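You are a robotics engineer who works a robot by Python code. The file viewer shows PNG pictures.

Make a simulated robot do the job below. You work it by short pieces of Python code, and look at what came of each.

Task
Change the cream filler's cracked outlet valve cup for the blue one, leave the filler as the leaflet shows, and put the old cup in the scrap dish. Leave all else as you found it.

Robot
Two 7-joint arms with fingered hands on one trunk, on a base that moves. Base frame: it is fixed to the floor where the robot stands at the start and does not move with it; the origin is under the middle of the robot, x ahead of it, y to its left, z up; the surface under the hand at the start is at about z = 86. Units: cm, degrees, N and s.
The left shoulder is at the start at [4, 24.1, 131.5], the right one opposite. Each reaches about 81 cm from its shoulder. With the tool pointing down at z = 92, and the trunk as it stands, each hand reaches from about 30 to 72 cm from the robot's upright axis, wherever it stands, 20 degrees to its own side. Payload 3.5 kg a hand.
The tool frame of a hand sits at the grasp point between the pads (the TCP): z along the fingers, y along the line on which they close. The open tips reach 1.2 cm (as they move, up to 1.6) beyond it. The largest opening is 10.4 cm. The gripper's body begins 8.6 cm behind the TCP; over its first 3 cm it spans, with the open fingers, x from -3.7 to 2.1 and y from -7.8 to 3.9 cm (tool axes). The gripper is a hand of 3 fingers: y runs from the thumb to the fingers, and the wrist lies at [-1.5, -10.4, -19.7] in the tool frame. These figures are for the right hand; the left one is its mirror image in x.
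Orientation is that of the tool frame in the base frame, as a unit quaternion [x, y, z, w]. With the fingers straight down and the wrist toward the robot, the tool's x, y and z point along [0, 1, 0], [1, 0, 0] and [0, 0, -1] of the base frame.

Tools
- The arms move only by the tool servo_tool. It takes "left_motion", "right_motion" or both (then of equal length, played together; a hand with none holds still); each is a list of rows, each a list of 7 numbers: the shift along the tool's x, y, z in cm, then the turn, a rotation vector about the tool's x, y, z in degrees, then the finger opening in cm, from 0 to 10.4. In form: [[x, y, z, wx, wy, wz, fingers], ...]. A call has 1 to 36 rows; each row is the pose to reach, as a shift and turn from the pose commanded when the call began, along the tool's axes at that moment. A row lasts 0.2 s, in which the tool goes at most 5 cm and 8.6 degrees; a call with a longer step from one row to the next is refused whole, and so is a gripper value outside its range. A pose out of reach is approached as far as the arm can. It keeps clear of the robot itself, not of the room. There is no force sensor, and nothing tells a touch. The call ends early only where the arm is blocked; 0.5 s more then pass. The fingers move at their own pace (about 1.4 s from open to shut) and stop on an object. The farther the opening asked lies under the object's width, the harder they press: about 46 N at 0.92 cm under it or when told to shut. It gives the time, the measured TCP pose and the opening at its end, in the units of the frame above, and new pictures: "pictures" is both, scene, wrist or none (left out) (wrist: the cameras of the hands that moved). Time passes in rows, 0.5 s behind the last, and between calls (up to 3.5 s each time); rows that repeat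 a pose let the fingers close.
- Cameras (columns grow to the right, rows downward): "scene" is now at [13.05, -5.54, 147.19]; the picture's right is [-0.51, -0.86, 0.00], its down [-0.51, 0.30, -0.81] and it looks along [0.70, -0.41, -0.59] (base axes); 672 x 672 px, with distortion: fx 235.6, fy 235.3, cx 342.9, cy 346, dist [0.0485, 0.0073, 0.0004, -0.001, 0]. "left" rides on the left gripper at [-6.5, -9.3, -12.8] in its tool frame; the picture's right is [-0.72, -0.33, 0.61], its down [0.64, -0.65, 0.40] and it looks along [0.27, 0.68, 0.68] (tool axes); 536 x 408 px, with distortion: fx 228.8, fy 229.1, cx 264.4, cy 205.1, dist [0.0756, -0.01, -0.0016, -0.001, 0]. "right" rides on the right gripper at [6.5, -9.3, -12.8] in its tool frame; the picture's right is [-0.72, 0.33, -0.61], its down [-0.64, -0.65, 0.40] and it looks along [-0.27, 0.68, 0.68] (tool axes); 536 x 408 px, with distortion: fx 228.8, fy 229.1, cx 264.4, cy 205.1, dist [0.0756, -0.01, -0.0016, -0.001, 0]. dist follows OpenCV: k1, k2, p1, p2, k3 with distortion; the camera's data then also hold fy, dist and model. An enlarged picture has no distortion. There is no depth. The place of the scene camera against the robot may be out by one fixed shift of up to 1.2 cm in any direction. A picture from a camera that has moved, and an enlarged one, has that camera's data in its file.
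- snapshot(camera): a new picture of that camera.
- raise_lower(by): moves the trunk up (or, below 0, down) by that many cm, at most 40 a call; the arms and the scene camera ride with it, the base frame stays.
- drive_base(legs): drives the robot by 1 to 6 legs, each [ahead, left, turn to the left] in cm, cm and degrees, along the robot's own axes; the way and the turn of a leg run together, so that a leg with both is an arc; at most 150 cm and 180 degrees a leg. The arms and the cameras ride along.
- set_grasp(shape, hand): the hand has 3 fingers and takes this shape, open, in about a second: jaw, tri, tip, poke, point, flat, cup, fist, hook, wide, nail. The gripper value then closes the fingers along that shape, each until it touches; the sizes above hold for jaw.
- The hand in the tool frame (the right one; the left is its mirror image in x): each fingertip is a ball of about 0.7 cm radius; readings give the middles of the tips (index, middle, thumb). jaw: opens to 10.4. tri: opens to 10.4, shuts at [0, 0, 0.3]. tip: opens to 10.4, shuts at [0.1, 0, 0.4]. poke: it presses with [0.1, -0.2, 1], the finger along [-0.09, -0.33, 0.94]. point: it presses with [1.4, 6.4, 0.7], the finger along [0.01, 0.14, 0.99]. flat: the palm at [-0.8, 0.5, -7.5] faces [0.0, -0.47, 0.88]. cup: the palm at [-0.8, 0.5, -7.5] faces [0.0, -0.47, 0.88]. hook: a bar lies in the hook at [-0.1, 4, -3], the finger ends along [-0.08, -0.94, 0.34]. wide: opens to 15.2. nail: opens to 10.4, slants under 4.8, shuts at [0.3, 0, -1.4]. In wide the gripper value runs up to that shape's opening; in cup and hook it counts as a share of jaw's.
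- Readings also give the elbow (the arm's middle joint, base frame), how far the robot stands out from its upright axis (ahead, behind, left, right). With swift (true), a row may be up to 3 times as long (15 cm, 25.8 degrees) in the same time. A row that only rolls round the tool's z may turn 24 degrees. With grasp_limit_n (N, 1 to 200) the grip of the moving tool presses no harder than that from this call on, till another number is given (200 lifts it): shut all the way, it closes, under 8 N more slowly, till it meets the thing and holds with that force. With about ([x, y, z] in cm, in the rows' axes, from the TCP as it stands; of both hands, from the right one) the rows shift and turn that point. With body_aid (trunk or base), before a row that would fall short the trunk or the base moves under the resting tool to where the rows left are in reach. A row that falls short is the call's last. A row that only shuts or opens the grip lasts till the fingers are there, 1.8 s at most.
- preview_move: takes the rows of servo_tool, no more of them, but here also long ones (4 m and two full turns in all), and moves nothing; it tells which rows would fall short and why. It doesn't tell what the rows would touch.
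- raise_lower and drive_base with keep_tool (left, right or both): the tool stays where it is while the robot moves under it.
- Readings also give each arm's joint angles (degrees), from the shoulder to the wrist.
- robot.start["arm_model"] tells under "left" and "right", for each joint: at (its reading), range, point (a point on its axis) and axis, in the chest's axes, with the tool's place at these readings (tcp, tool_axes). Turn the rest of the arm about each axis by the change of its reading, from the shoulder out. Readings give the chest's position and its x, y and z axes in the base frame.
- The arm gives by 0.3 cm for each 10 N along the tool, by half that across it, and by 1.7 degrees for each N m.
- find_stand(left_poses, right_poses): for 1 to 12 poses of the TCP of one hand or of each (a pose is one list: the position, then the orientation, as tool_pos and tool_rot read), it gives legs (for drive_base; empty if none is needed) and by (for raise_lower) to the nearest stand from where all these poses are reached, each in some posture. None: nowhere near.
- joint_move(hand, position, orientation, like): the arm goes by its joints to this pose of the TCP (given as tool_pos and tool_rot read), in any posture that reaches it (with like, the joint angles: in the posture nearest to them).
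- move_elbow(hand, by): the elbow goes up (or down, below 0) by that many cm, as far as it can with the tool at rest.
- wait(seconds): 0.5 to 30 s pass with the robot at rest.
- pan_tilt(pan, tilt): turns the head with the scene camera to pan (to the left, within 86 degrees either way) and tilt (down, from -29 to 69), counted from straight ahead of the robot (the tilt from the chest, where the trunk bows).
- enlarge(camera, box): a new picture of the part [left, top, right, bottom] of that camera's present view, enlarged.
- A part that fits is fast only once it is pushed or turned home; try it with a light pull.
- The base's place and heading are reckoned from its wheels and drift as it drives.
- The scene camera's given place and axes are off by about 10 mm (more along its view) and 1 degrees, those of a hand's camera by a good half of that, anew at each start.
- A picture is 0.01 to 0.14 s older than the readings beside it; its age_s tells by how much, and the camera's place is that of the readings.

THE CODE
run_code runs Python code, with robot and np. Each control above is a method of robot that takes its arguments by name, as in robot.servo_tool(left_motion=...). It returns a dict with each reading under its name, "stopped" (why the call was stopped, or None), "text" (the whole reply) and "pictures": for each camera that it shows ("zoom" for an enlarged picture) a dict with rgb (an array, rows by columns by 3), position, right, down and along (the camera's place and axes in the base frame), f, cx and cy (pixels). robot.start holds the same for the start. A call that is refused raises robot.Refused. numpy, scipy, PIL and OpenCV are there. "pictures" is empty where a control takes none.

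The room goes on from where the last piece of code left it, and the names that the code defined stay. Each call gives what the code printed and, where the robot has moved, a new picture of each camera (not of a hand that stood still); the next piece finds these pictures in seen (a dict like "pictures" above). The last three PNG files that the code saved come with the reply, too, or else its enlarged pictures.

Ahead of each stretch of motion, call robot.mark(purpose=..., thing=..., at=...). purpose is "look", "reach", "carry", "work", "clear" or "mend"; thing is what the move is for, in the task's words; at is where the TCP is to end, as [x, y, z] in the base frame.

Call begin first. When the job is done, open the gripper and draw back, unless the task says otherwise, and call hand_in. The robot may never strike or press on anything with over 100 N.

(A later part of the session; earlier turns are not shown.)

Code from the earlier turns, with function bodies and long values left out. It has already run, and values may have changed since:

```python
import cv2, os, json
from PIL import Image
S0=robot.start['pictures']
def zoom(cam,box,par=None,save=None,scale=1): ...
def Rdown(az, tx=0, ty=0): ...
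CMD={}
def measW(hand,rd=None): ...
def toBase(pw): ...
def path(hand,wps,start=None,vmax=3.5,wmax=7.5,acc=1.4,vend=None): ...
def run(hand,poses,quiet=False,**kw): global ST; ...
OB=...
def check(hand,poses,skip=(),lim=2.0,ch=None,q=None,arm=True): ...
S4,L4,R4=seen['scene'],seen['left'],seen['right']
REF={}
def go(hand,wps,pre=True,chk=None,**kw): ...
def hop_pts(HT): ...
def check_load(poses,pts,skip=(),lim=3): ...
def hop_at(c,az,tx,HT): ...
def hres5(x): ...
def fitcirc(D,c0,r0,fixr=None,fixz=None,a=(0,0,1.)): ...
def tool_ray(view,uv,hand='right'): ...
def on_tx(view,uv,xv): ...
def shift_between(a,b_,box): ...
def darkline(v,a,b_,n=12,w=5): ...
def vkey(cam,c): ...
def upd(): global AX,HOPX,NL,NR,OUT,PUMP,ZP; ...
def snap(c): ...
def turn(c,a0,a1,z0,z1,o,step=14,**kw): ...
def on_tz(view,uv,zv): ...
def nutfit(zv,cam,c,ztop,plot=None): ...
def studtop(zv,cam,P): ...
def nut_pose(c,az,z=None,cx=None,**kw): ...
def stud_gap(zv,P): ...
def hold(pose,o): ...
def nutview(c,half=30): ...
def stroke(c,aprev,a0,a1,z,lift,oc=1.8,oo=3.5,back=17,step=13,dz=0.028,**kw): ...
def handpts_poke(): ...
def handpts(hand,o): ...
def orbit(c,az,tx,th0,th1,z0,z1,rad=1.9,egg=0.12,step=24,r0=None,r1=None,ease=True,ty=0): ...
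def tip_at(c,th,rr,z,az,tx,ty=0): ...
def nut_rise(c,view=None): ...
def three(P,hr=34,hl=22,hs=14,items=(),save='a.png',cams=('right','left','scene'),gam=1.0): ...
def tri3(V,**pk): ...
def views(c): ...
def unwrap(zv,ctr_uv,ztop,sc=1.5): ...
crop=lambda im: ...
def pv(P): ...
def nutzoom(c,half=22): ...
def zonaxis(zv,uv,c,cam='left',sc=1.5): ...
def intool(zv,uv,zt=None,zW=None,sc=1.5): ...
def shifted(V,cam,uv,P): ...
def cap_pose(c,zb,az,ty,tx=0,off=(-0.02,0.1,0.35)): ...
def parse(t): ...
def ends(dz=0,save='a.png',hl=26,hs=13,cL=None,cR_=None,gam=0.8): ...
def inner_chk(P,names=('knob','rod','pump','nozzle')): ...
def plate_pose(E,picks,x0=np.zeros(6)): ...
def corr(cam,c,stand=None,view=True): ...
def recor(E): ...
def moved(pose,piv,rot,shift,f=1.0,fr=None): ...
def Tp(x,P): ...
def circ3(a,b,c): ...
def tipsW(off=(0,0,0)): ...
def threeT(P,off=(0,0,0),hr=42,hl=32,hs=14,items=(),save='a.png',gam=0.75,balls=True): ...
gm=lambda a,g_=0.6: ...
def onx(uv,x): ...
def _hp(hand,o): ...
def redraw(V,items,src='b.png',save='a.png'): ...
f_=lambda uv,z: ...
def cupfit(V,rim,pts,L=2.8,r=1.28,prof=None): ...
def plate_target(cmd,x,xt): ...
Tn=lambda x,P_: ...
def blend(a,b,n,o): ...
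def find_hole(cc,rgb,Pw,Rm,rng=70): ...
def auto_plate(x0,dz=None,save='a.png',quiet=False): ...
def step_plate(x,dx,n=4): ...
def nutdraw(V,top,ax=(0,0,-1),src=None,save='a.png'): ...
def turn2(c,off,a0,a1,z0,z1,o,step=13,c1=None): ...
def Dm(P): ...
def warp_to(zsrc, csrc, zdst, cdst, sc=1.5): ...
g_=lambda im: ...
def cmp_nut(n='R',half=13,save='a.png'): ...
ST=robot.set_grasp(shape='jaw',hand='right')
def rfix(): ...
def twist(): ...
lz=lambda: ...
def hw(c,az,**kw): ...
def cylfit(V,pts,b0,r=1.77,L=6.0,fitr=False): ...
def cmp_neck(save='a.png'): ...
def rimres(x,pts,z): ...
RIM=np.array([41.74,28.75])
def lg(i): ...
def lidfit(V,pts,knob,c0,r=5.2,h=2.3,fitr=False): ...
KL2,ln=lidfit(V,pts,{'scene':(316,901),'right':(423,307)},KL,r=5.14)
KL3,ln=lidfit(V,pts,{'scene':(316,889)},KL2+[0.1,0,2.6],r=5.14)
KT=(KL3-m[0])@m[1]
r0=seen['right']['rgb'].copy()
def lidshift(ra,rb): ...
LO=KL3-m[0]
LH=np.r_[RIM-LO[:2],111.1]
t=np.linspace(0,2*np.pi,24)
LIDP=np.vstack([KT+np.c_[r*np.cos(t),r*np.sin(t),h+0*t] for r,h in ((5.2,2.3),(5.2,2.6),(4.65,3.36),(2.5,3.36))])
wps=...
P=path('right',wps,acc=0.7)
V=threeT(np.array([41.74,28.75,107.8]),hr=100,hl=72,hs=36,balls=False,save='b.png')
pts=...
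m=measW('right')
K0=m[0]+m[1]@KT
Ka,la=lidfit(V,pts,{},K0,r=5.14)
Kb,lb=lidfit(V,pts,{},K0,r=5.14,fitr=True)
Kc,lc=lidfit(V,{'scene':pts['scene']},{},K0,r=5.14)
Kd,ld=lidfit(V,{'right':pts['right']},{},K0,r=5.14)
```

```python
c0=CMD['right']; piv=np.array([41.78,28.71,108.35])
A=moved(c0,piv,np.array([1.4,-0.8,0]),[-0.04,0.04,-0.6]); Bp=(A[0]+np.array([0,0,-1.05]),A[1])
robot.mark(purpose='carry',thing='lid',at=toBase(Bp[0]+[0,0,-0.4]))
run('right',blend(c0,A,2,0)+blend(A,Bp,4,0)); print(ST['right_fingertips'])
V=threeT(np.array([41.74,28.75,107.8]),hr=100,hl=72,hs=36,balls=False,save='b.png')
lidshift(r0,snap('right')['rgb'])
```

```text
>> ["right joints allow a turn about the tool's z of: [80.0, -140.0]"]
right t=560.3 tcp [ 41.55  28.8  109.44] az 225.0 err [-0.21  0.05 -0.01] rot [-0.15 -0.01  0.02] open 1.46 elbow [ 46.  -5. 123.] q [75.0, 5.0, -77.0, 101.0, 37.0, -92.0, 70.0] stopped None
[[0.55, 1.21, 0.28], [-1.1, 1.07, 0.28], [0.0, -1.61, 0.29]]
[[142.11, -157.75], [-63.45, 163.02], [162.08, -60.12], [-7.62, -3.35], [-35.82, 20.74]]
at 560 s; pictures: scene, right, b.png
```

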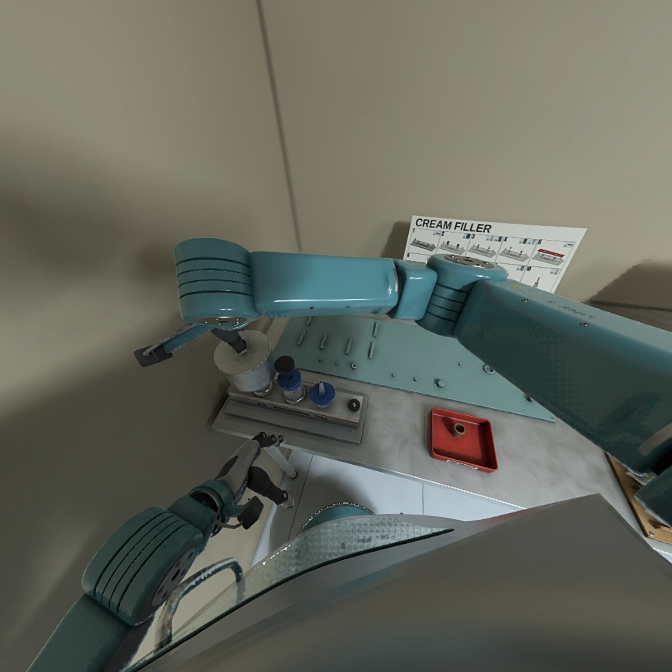

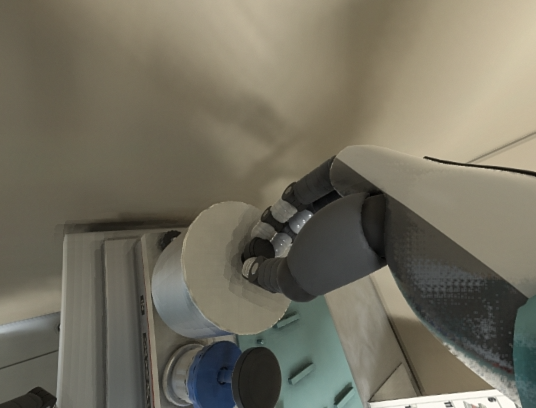

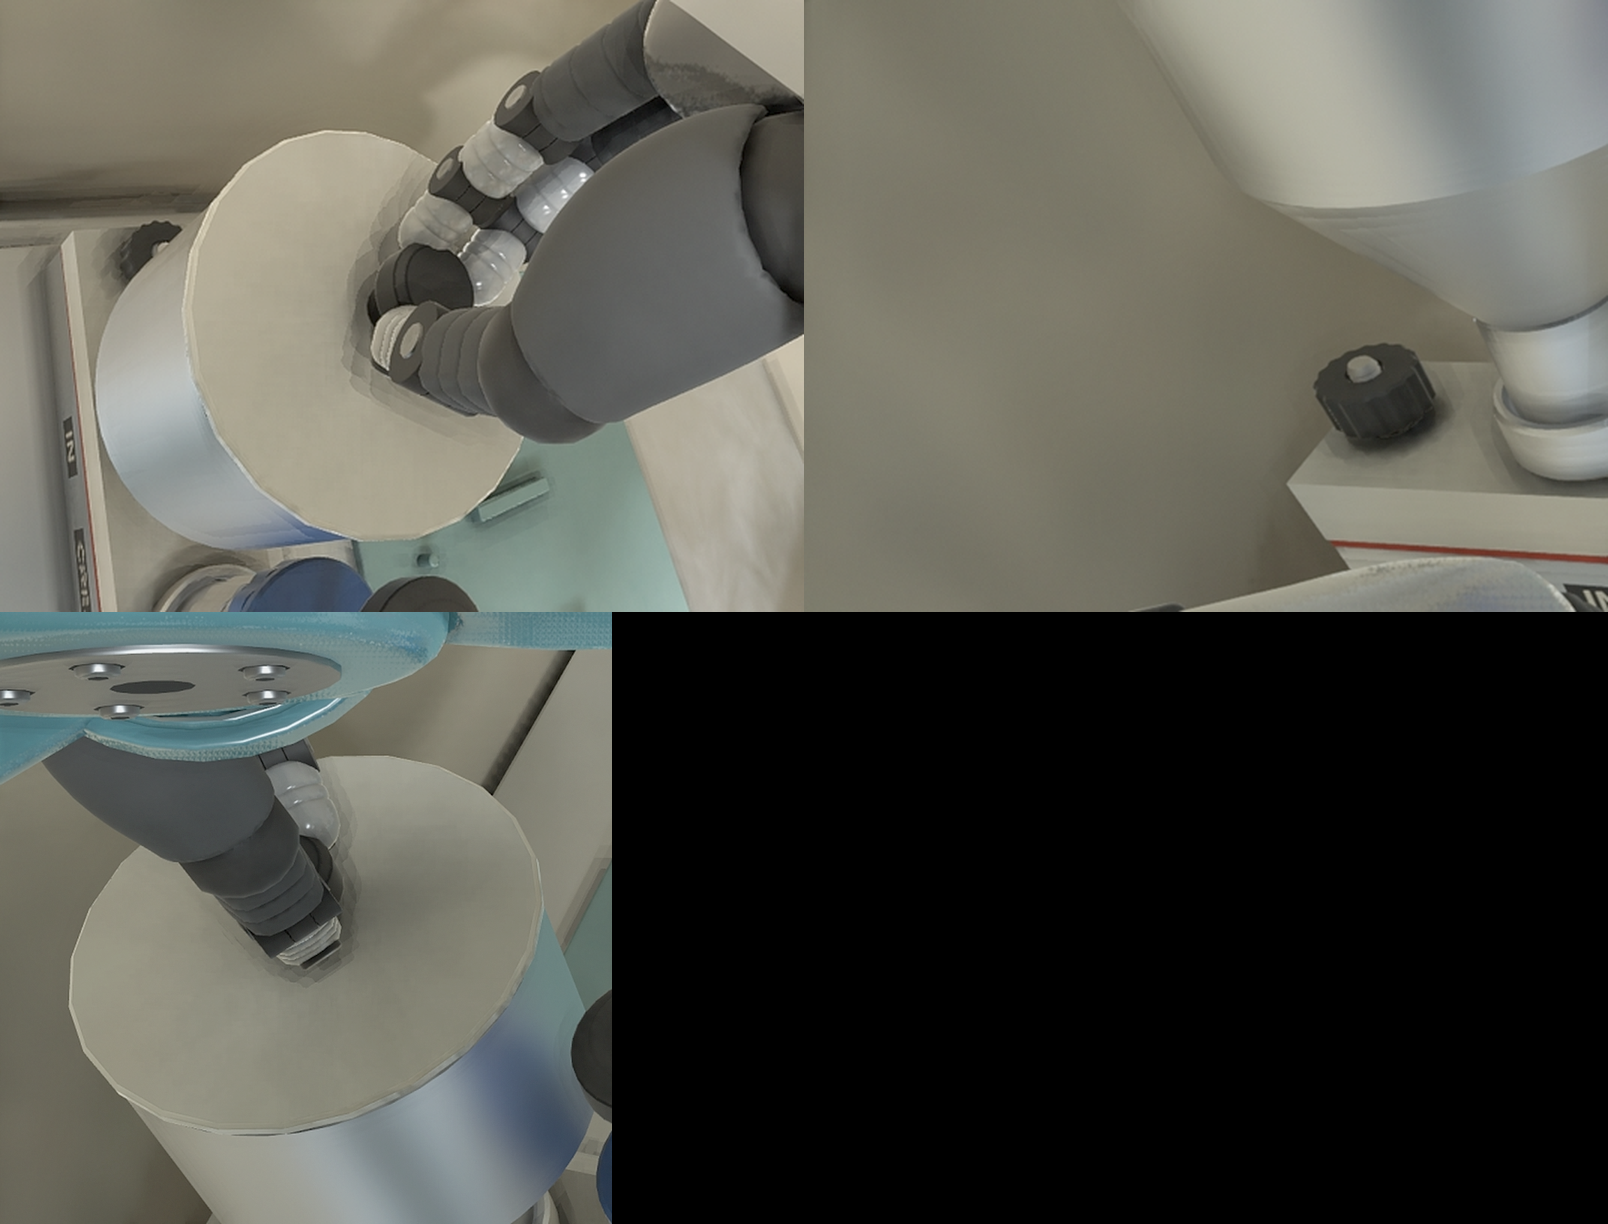

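```python
pts={'scene':[(69,995),(75,945),(100,895),(140,848),(340,757),(390,755),(455,769),(505,805),(535,850),(543,910),(520,980),(465,1052),(400,1096),(290,1129),(210,1130),(140,1106),(88,1055)],
     'right':[(182,305),(190,245),(216,192),(255,153),(295,135),(330,130),(370,137),(415,156),(188,370),(212,437),(252,492),(298,526),(362,541),(412,538),(462,516),(503,480),(522,442)]}
m=measW('right'); K0=m[0]+m[1]@KT; print('expected',K0)
Ka,la=lidfit(V,pts,{},K0,r=5.14)
Kc,lc=lidfit(V,{'scene':pts['scene']},{},K0,r=5.14)
Kd,ld=lidfit(V,{'right':pts['right']},{},K0,r=5.14)
for K_,l_ in ((Ka,la),(Kc,lc),(Kd,ld)): print('spigot centre',K_-3.0*np.r_[l_,1])
```

```text
expected [ 41.45  28.77 109.73]
knob top [ 41.79  28.86 109.55] lean deg [-2.03  0.21] dr 0.0 res [ 1.   1.3 -1.  -2.4 -1.6  1.4  4.8  3.7  5.5  3.1 -0.5  0.6 -1.  -4.5 -3.  -1.7 -0.3  2.9  4.9  5.8  6.1  4.7  3.4  0.1 -2.1  2.9  3.8  4.4  3.9 -0.4 -1.5
 -2.9 -1.1 -2.1  0. ]
knob top [ 41.68  28.63 109.92] lean deg [-0.8   0.96] dr 0.0 res [ 0.6  1.3 -0.3 -1.2 -1.4  0.5  2.  -0.9  0.5 -0.8 -1.8  1.9  1.7 -1.2 -0.4 -0.4 -0.3  0. ]
knob top [ 41.62  28.92 109.68] lean deg [-0.29  0.5 ] dr 0.0 res [-1.9 -0.5  0.3  1.1  0.8  0.7 -0.9 -1.3 -1.1  0.6  1.9  2.  -1.4 -1.4 -1.5  1.4  1.2  0. ]
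spigot centre [ 41.9   28.84 106.55]
spigot centre [ 41.72  28.57 106.92]
spigot centre [ 41.64  28.9  106.68]
at 560 s; pictures: none, as the robot has not moved
```

```python
c0=CMD['right']; Bp=(c0[0]+np.array([0.05,0,-0.8]),c0[1])
robot.mark(purpose='carry',thing='lid',at=toBase(Bp[0]))
run('right',blend(c0,Bp,4,0)); print(ST['right_fingertips'])
V=threeT(np.array([41.74,28.75,107.8]),hr=100,hl=72,hs=36,balls=False,save='b.png')
```

```text
>> ["right joints allow a turn about the tool's z of: [80.0, -140.0]"]
right t=561.3 tcp [ 41.66  28.83 109.01] az 225.1 err [-0.15  0.08  0.36] rot [ 0.08 -0.05  0.12] open 1.45 elbow [ 46.  -5. 122.] q [75.0, 5.0, -77.0, 101.0, 37.0, -92.0, 70.0] stopped None
[[0.56, 1.03, 0.28], [-1.1, 1.07, 0.28], [0.0, -1.59, 0.22]]
at 561 s; pictures: scene, right, b.png
```

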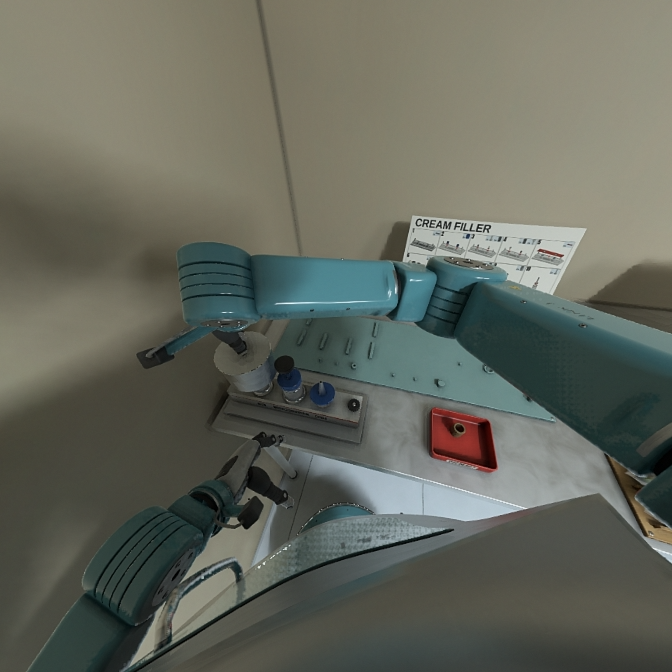

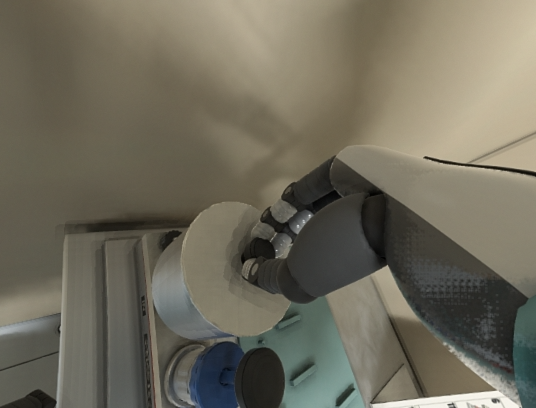

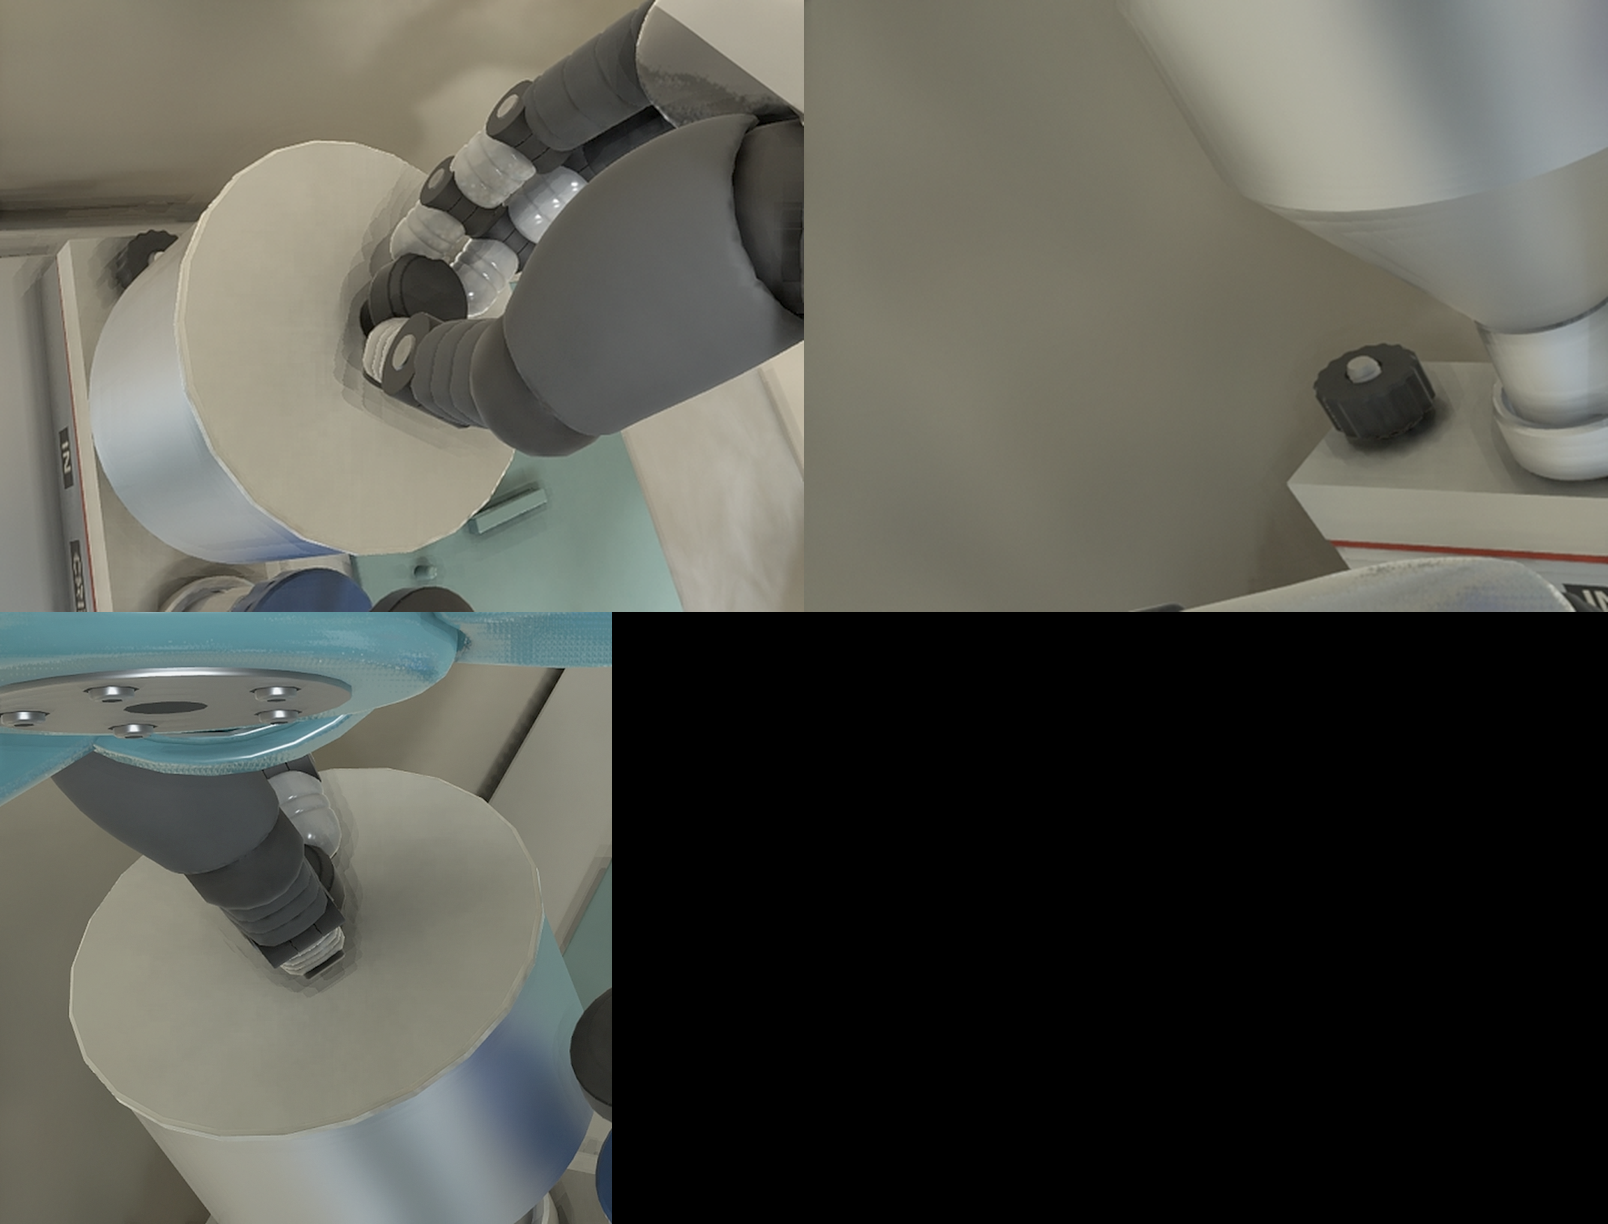

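```python
pts={'scene':[(69,1005),(74,950),(100,900),(143,858),(340,769),(390,768),(450,782),(500,812),(533,862),(543,915),(520,985),(465,1057),(400,1101),(290,1134),(215,1136),(140,1111),(88,1065)],
     'right':[(174,315),(183,255),(210,200),(248,164),(290,144),(325,140),(365,147),(408,166),(181,380),(205,447),(246,503),(292,538),(355,555),(405,551),(455,530),(497,493),(514,455)]}
m=measW('right'); K0=m[0]+m[1]@KT; print('expected',K0)
Kc,lc=lidfit(V,{'scene':pts['scene']},{},K0,r=5.14)
Kd,ld=lidfit(V,{'right':pts['right']},{},K0,r=5.14)
cmp_neck()
```

```text
expected [ 41.56  28.79 109.3 ]
knob top [ 41.72  28.74 109.58] lean deg [0.94 0.63] dr 0.0 res [-0.7  2.2  1.5 -3.6 -0.2  0.9  0.3  0.3 -0.5  0.4 -2.2  1.5  1.8 -0.8 -0.  -1.6  0.8  0. ]
knob top [ 41.56  28.75 109.41] lean deg [0.4  0.55] dr 0.0 res [-1.1 -0.5  0.4  0.3  0.8  0.5 -0.5 -1.  -1.   0.4  1.3  1.6 -0.6 -1.5 -1.3  1.7  0.4  0. ]
at 561 s; pictures: a.png
```

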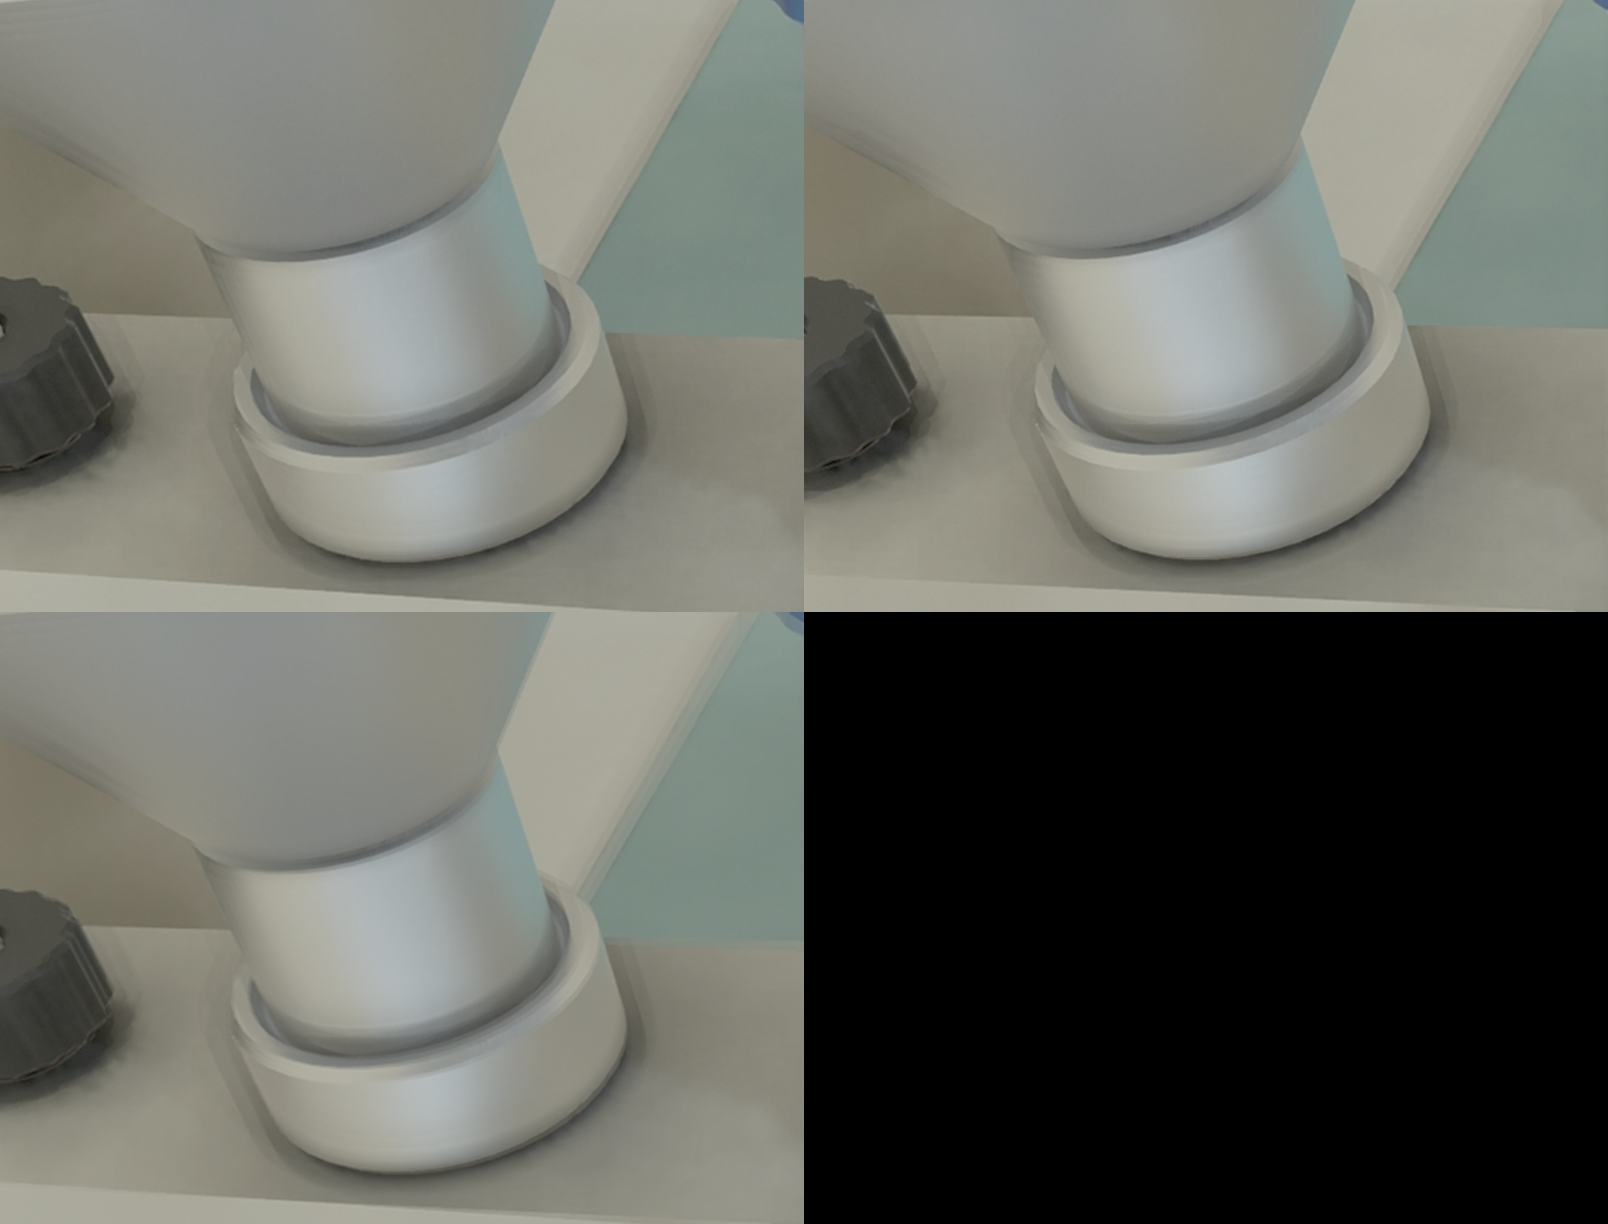

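```python
c0=CMD['right']
robot.mark(purpose='clear',thing='lid',at=toBase(c0[0]+[0,0,5]))
up1=(c0[0]+np.array([0,0,0.25]),c0[1])
run('right',hold(up1,4.4)*4+path('right',[dict(p=c0[0]+[0,0,5.0],v=2.0)],start=(up1[0],up1[1],4.4)),grasp_limit_n=46)
V=threeT(np.array([41.74,28.75,107.8]),hr=80,hl=72,hs=36,balls=False,save='b.png')
print([k for k in REF])
```

```text
>> ["right joints allow a turn about the tool's z of: [80.0, -140.0]"]
right t=563.3 tcp [ 41.68  28.74 113.44] az 225.0 err [-0.12 -0.01 -0.21] rot [-0.04 -0.03  0.02] open 4.35 elbow [ 47.  -4. 125.] q [80.0, 4.0, -74.0, 101.0, 42.0, -95.0, 69.0] stopped None
['neck', 'nutL', 'nutR', 'mid']
at 563 s; pictures: scene, right, b.png
```

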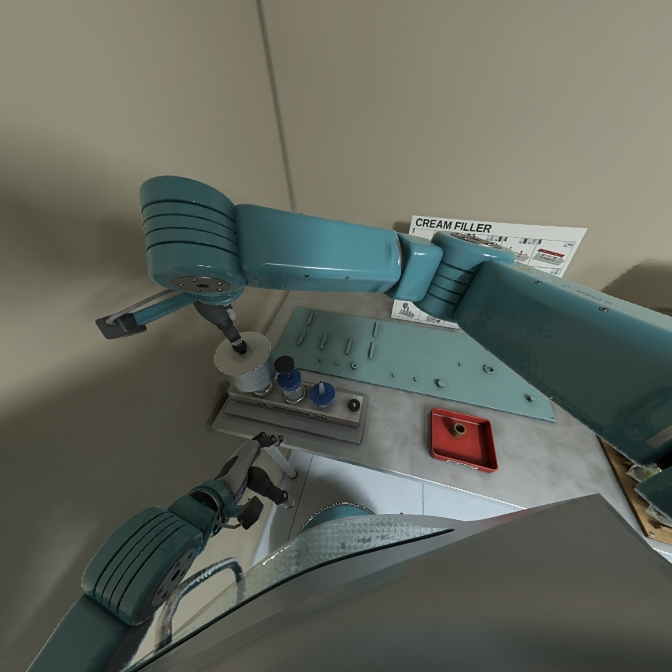

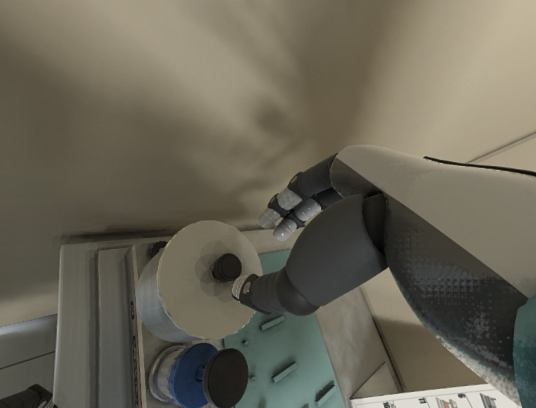

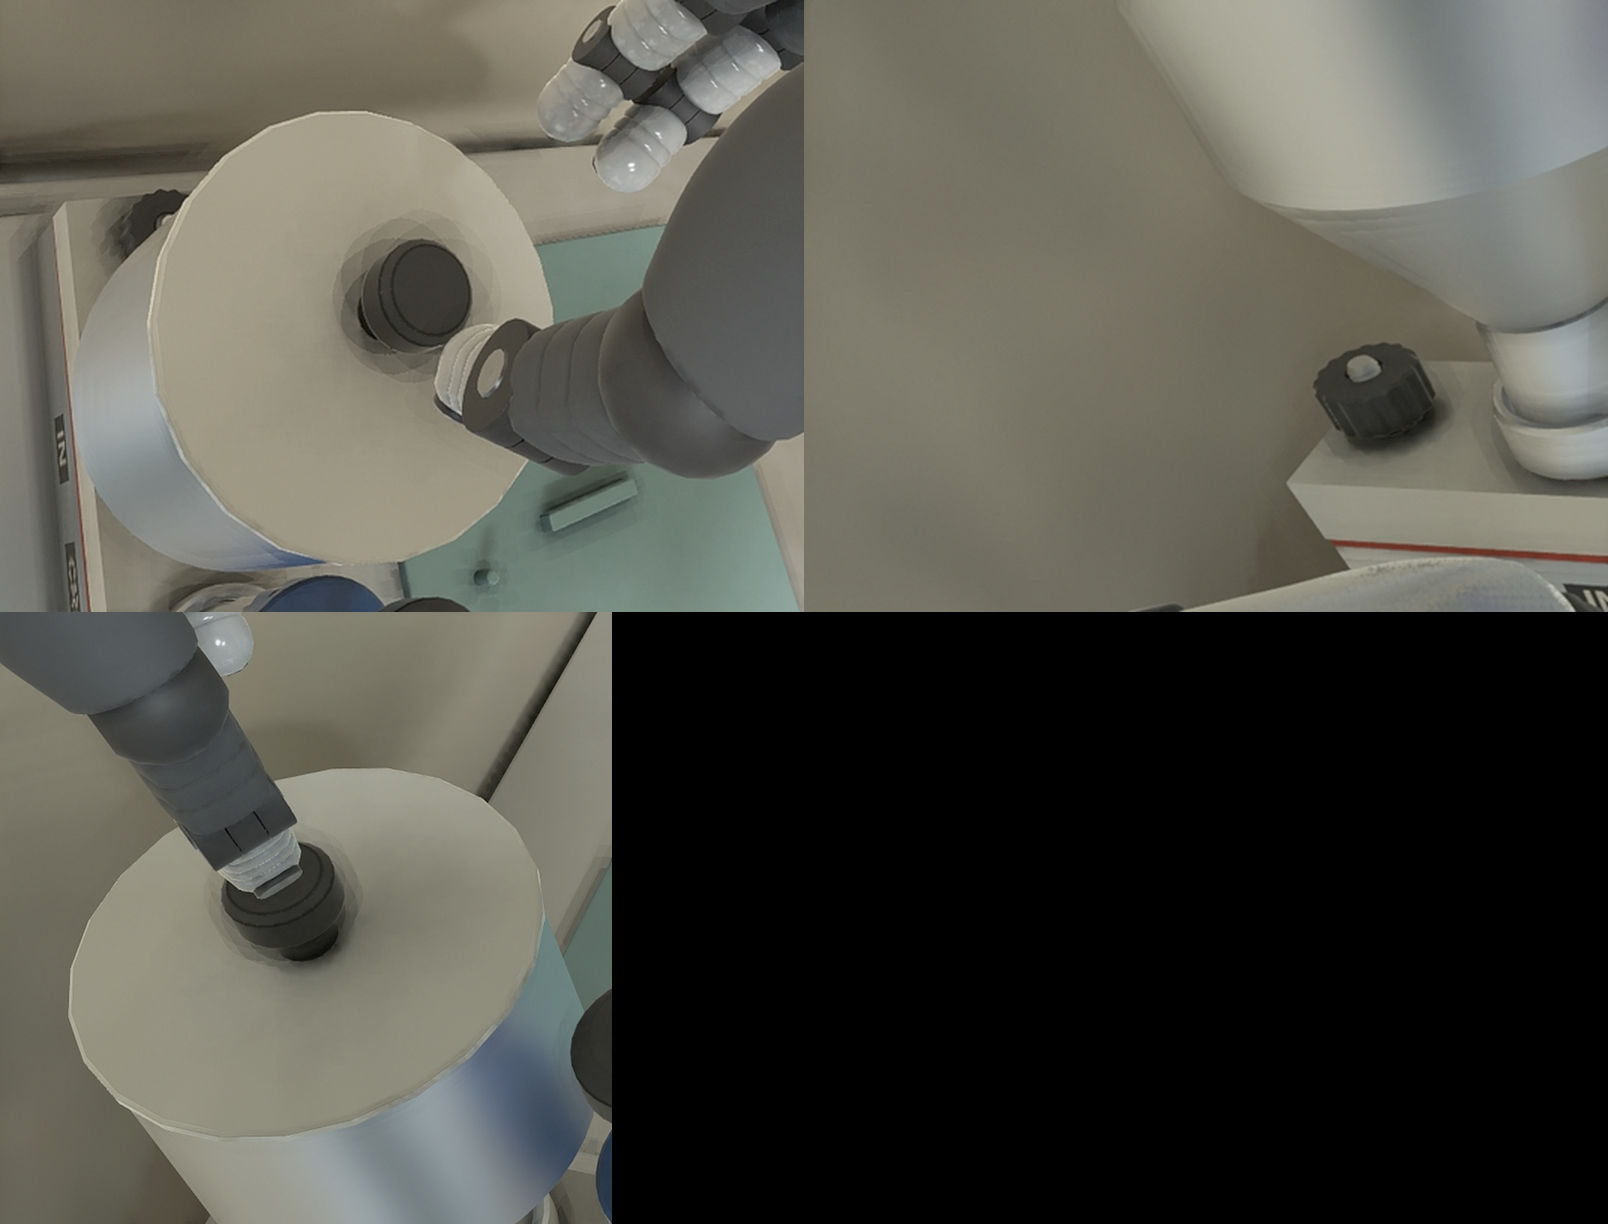

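```python
tri3(V,right=(430,289),scene=(278,877))
pts={'scene':[(69,1005),(74,950),(100,900),(143,858),(340,769),(390,768),(450,782),(500,812),(533,862),(543,915),(520,985),(465,1057),(400,1101),(290,1134),(215,1136),(140,1111),(88,1065)],
     'right':[(148,320),(157,255),(185,195),(225,150),(275,122),(325,111),(365,112),(415,126),(465,158),(510,203),(540,255),(553,315),(156,385),(190,465),(235,520),(285,550),(345,563),(400,561),(455,540),(500,505)]}
lidfit(V,pts,{'right':(430,289),'scene':(278,877)},np.array([41.72,28.74,109.3]),r=5.14,fitr=True)
def walk(o,name,d=0):
    if isinstance(o,dict):
        if 'rgb' in o and 'position' in o:
            if np.array(o['position'])[2]>130: yield name,o
        elif d<3:
            for k,v in list(o.items())[:60]: yield from walk(v,f'{name}[{k!r}]',d+1)
    elif isinstance(o,(list,tuple)) and d<3 and len(o)<30:
        for k,v in enumerate(o): yield from walk(v,f'{name}[{k}]',d+1)
found=[]
for k,v in list(globals().items()):
    if k.startswith('_') or k=='found': continue
    try: found+=list(walk(v,k))
    except Exception as e: pass
print([(n,np.round(o['position'],1).tolist(),round(o['f'])) for n,o in found][:90])
```

```text
tri [ 41.91  28.89 109.12] [0.02, 0.02]
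knob top [ 41.85  28.86 109.3 ] lean deg [0.67 0.06] dr 0.04109656825837907 res [-0.5  2.4  1.6 -3.6  0.2  1.5  1.   0.7 -1.2 -1.5 -5.5 -2.6 -2.3 -4.3 -2.6 -2.9  0.5  1.6  3.1  3.7  4.2  2.5  1.3  0.7  0.2 -0.8  1.1  2.7  1.3  0.2 -0.4
  1.4  1.  -0.   1.4  1.8  2.9  4.1 -0.6 -6.8 -4.8  0.2]
[("seen['scene']", [33.6, -15.3, 144.3], 236), ("S0['scene']", [13.0, -5.5, 147.2], 236), ("V['scene'][0]", [34.6, -15.5, 143.8], 2209), ("V['scene'][2]", [33.6, -15.3, 144.3], 2209), ('S1', [24.9, -21.5, 147.2], 236), ('S2', [28.1, -17.0, 146.1], 236), ('za', [33.6, -15.3, 144.3], 1994), ('zc', [33.6, -15.3, 144.3], 1476), ('zc2', [28.1, -17.0, 146.1], 784), ('zz', [33.6, -15.3, 144.4], 4034), ('cc', [34.6, -15.5, 143.8], 4034), ('ca', [29.2, -17.3, 145.7], 1160), ('z1', [33.6, -15.3, 144.4], 994), ('z2', [33.6, -15.3, 144.4], 942), ('z3', [33.6, -15.3, 144.4], 944), ('a2', [28.1, -17.0, 146.1], 4034), ('a3', [28.1, -17.0, 146.1], 4034), ('a4', [28.1, -17.0, 146.1], 4034), ('b1', [28.1, -17.0, 146.1], 4034), ('b2', [28.1, -17.0, 146.1], 3966), ('TC[0][2]', [33.6, -15.3, 144.4], 5299), ('TC[1][2]', [33.6, -15.3, 144.4], 4846), ('TC[2][2]', [33.6, -15.3, 144.4], 5232), ('TC[3][2]', [33.6, -15.3, 144.4], 5562), ('TC[4][2]', [33.6, -15.3, 144.4], 5612), ('TC[5][2]', [33.6, -15.3, 144.4], 4424), ('TC[6][2]', [33.6, -15.3, 144.4], 6524), ('TC[7][2]', [33.6, -15.3, 144.4], 6438), ('TC[8][2]', [33.6, -15.3, 144.4], 6725), ('TC[9][2]', [33.6, -15.3, 144.4], 6841), ('TC[10][2]', [33.6, -15.3, 144.4], 6621), ('TC[11][2]', [33.6, -15.3, 144.4], 7465), ('TC[12][2]', [33.6, -15.3, 144.4], 8282), ('TC[13][2]', [33.6, -15.3, 144.4], 5879), ('TC[14][2]', [33.6, -15.3, 144.4], 7261), ('TC[15][2]', [33.6, -15.3, 144.4], 6068), ('S3', [28.1, -17.0, 146.1], 236), ('zs', [33.6, -15.4, 144.3], 1792), ('S4',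 [33.6, -15.3, 144.4], 236), ('S6', [33.6, -15.3, 144.3], 236), ('S7', [33.6, -15.3, 144.4], 236), ('S8', [33.6, -15.3, 144.4], 236), ('S12', [33.6, -15.3, 144.4], 236), ('cs', [34.7, -15.5, 143.7], 4034), ('D[3][0]', [34.7, -15.5, 143.7], 2688), ('D[4][0]', [34.7, -15.5, 143.7], 2688), ('D[5][0]', [34.7, -15.5, 143.7], 2688), ('SIL[0][0]', [34.7, -15.5, 143.7], 2688), ('S13', [33.6, -15.3, 144.3], 236), ('S14', [33.6, -15.3, 144.3], 236), ('ct', [34.7, -15.5, 143.7], 862), ('S20', [33.6, -15.3, 144.5], 236), ("V2['scene'][0]", [34.6, -15.5, 143.8], 3974), ("V2['scene'][2]", [33.6, -15.3, 144.5], 3974), ('TL[5][2]', [33.7, -15.3, 144.4], 6556), ('TL[6][2]', [33.7, -15.3, 144.4], 7080), ('TL[7][2]', [33.7, -15.3, 144.4], 6745), ('TL[8][2]', [33.7, -15.3, 144.4], 7361), ('TL[9][2]', [33.7, -15.3, 144.4], 8337), ('TL[10][2]', [33.7, -15.3, 144.4], 8230), ('TL[11][2]', [33.7, -15.3, 144.4], 9267), ('TL[12][2]', [33.7, -15.3, 144.4], 7314), ('TL[13][2]', [33.7, -15.3, 144.4], 10238), ('TL[14][2]', [33.7, -15.3, 144.4], 7546), ('SVW', [33.6, -15.3, 144.3], 236), ('S_', [33.6, -15.3, 144.3], 236), ('zs_', [33.6, -15.3, 144.3], 2330), ('cS', [34.7, -15.5, 143.7], 1442), ('zp2', [33.6, -15.3, 144.3], 3052), ("E0['sceneL'][0]", [34.6, -15.5, 143.8], 4034), ("E0['sceneL'][2]", [33.6, -15.3, 144.4], 4034), ("E0['sceneR'][0]", [34.6, -15.5, 143.8], 4034), ("E0['sceneR'][2]", [33.6, -15.3, 144.4], 4034), ("PLATE['V0']['scene'][0]", [34.6, -15.6, 143.8], 2335), ("PLATE['V0']['scene'][2]", [33.6, -15.4, 144.4], 2335), ("PLATE['E0']['sceneL'][0]", [34.6, -15.5, 143.8], 4034), ("PLATE['E0']['sceneL'][2]", [33.6, -15.3, 144.4], 4034), ("PLATE['E0']['sceneR'][0]", [34.6, -15.5, 143.8], 4034), ("PLATE['E0']['sceneR'][2]", [33.6, -15.3, 144.4], 4034), ("E1['sceneL'][0]", [34.6, -15.5, 143.8],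 4034), ("E1['sceneL'][2]", [33.7, -15.3, 144.4], 4034), ("E1['sceneR'][0]", [34.6, -15.5, 143.8], 4034), ("E1['sceneR'][2]", [33.7, -15.3, 144.4], 4034), ('SVn', [33.7, -15.3, 144.4], 236), ('Bq[0]', [34.7, -15.5, 143.8], 4034), ('Bq[2]', [33.7, -15.3, 144.4], 4034), ("E2['sceneL'][0]", [34.6, -15.5, 143.8], 4034), ("E2['sceneL'][2]", [33.7, -15.3, 144.4], 4034), ("E2['sceneR'][0]", [34.6, -15.5, 143.8], 4034), ("E2['sceneR'][2]", [33.7, -15.3, 144.4], 4034)]
at 563 s; pictures: none, as the robot has not moved
```

```python
OB.pop('lid'); OB.pop('lidknob'); OB['hopper']=('c',41.71,28.72,5.2,99,107.2); OB['lidknob']=('c',41.75,28.75,1.2,107,109.3)
wps=[dict(p=(53,17,114),o=8.0,b=5),dict(p=(58,-6,110),R=Rdown(215),o=10.4)]
P=path('right',wps); check('right',P,lim=5); pv(P)
robot.mark(purpose='clear',thing='cream filler',at=toBase(np.array([58,-6,110.])))
run('right',P)
s=snap('scene')
za_=zoom('scene',[205,315,375,485],s); zb_=zoom('scene',[405,385,520,500],s)
l=snap('left'); zl_=zoom('left',[140,0,536,301],l)
Image.fromarray(np.hstack([g_(za_['rgb']),g_(zb_['rgb'])])).save('a.png')
Image.fromarray(g_(cv2.resize(l['rgb'],None,fx=2.5,fy=2.5,interpolation=cv2.INTER_CUBIC))).save('b.png')
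Image.fromarray(np.hstack([g_(S0['scene']['rgb']),g_(S4['rgb'])])).save('c.png')
```

```text
14 rows; clearances {'lidknob': (3.71, 'thumb', 0)} ik err 0.01 end q [62.0, 76.0, -60.0, 130.0, 58.0, -69.0, 49.0]
every row is in reach
right fingertips at the last pose, as now bent (base frame): [[68.1, -39.9, 109.6], [68.4, -41.5, 109.6], [62.4, -41.5, 109.7]]
>> ["right joints allow a turn about the tool's z of: [120.0, -210.0]"]
right t=566.5 tcp [ 57.88  -5.91 109.97] az 215.1 err [-0.12  0.09 -0.03] rot [-0.28 -0.16  0.05] open 10.24 elbow [ 43. -40. 128.] q [60.0, 76.0, -58.0, 130.0, 57.0, -69.0, 49.0] stopped None
at 566 s; pictures: scene, right, a.png, b.png, c.png
```

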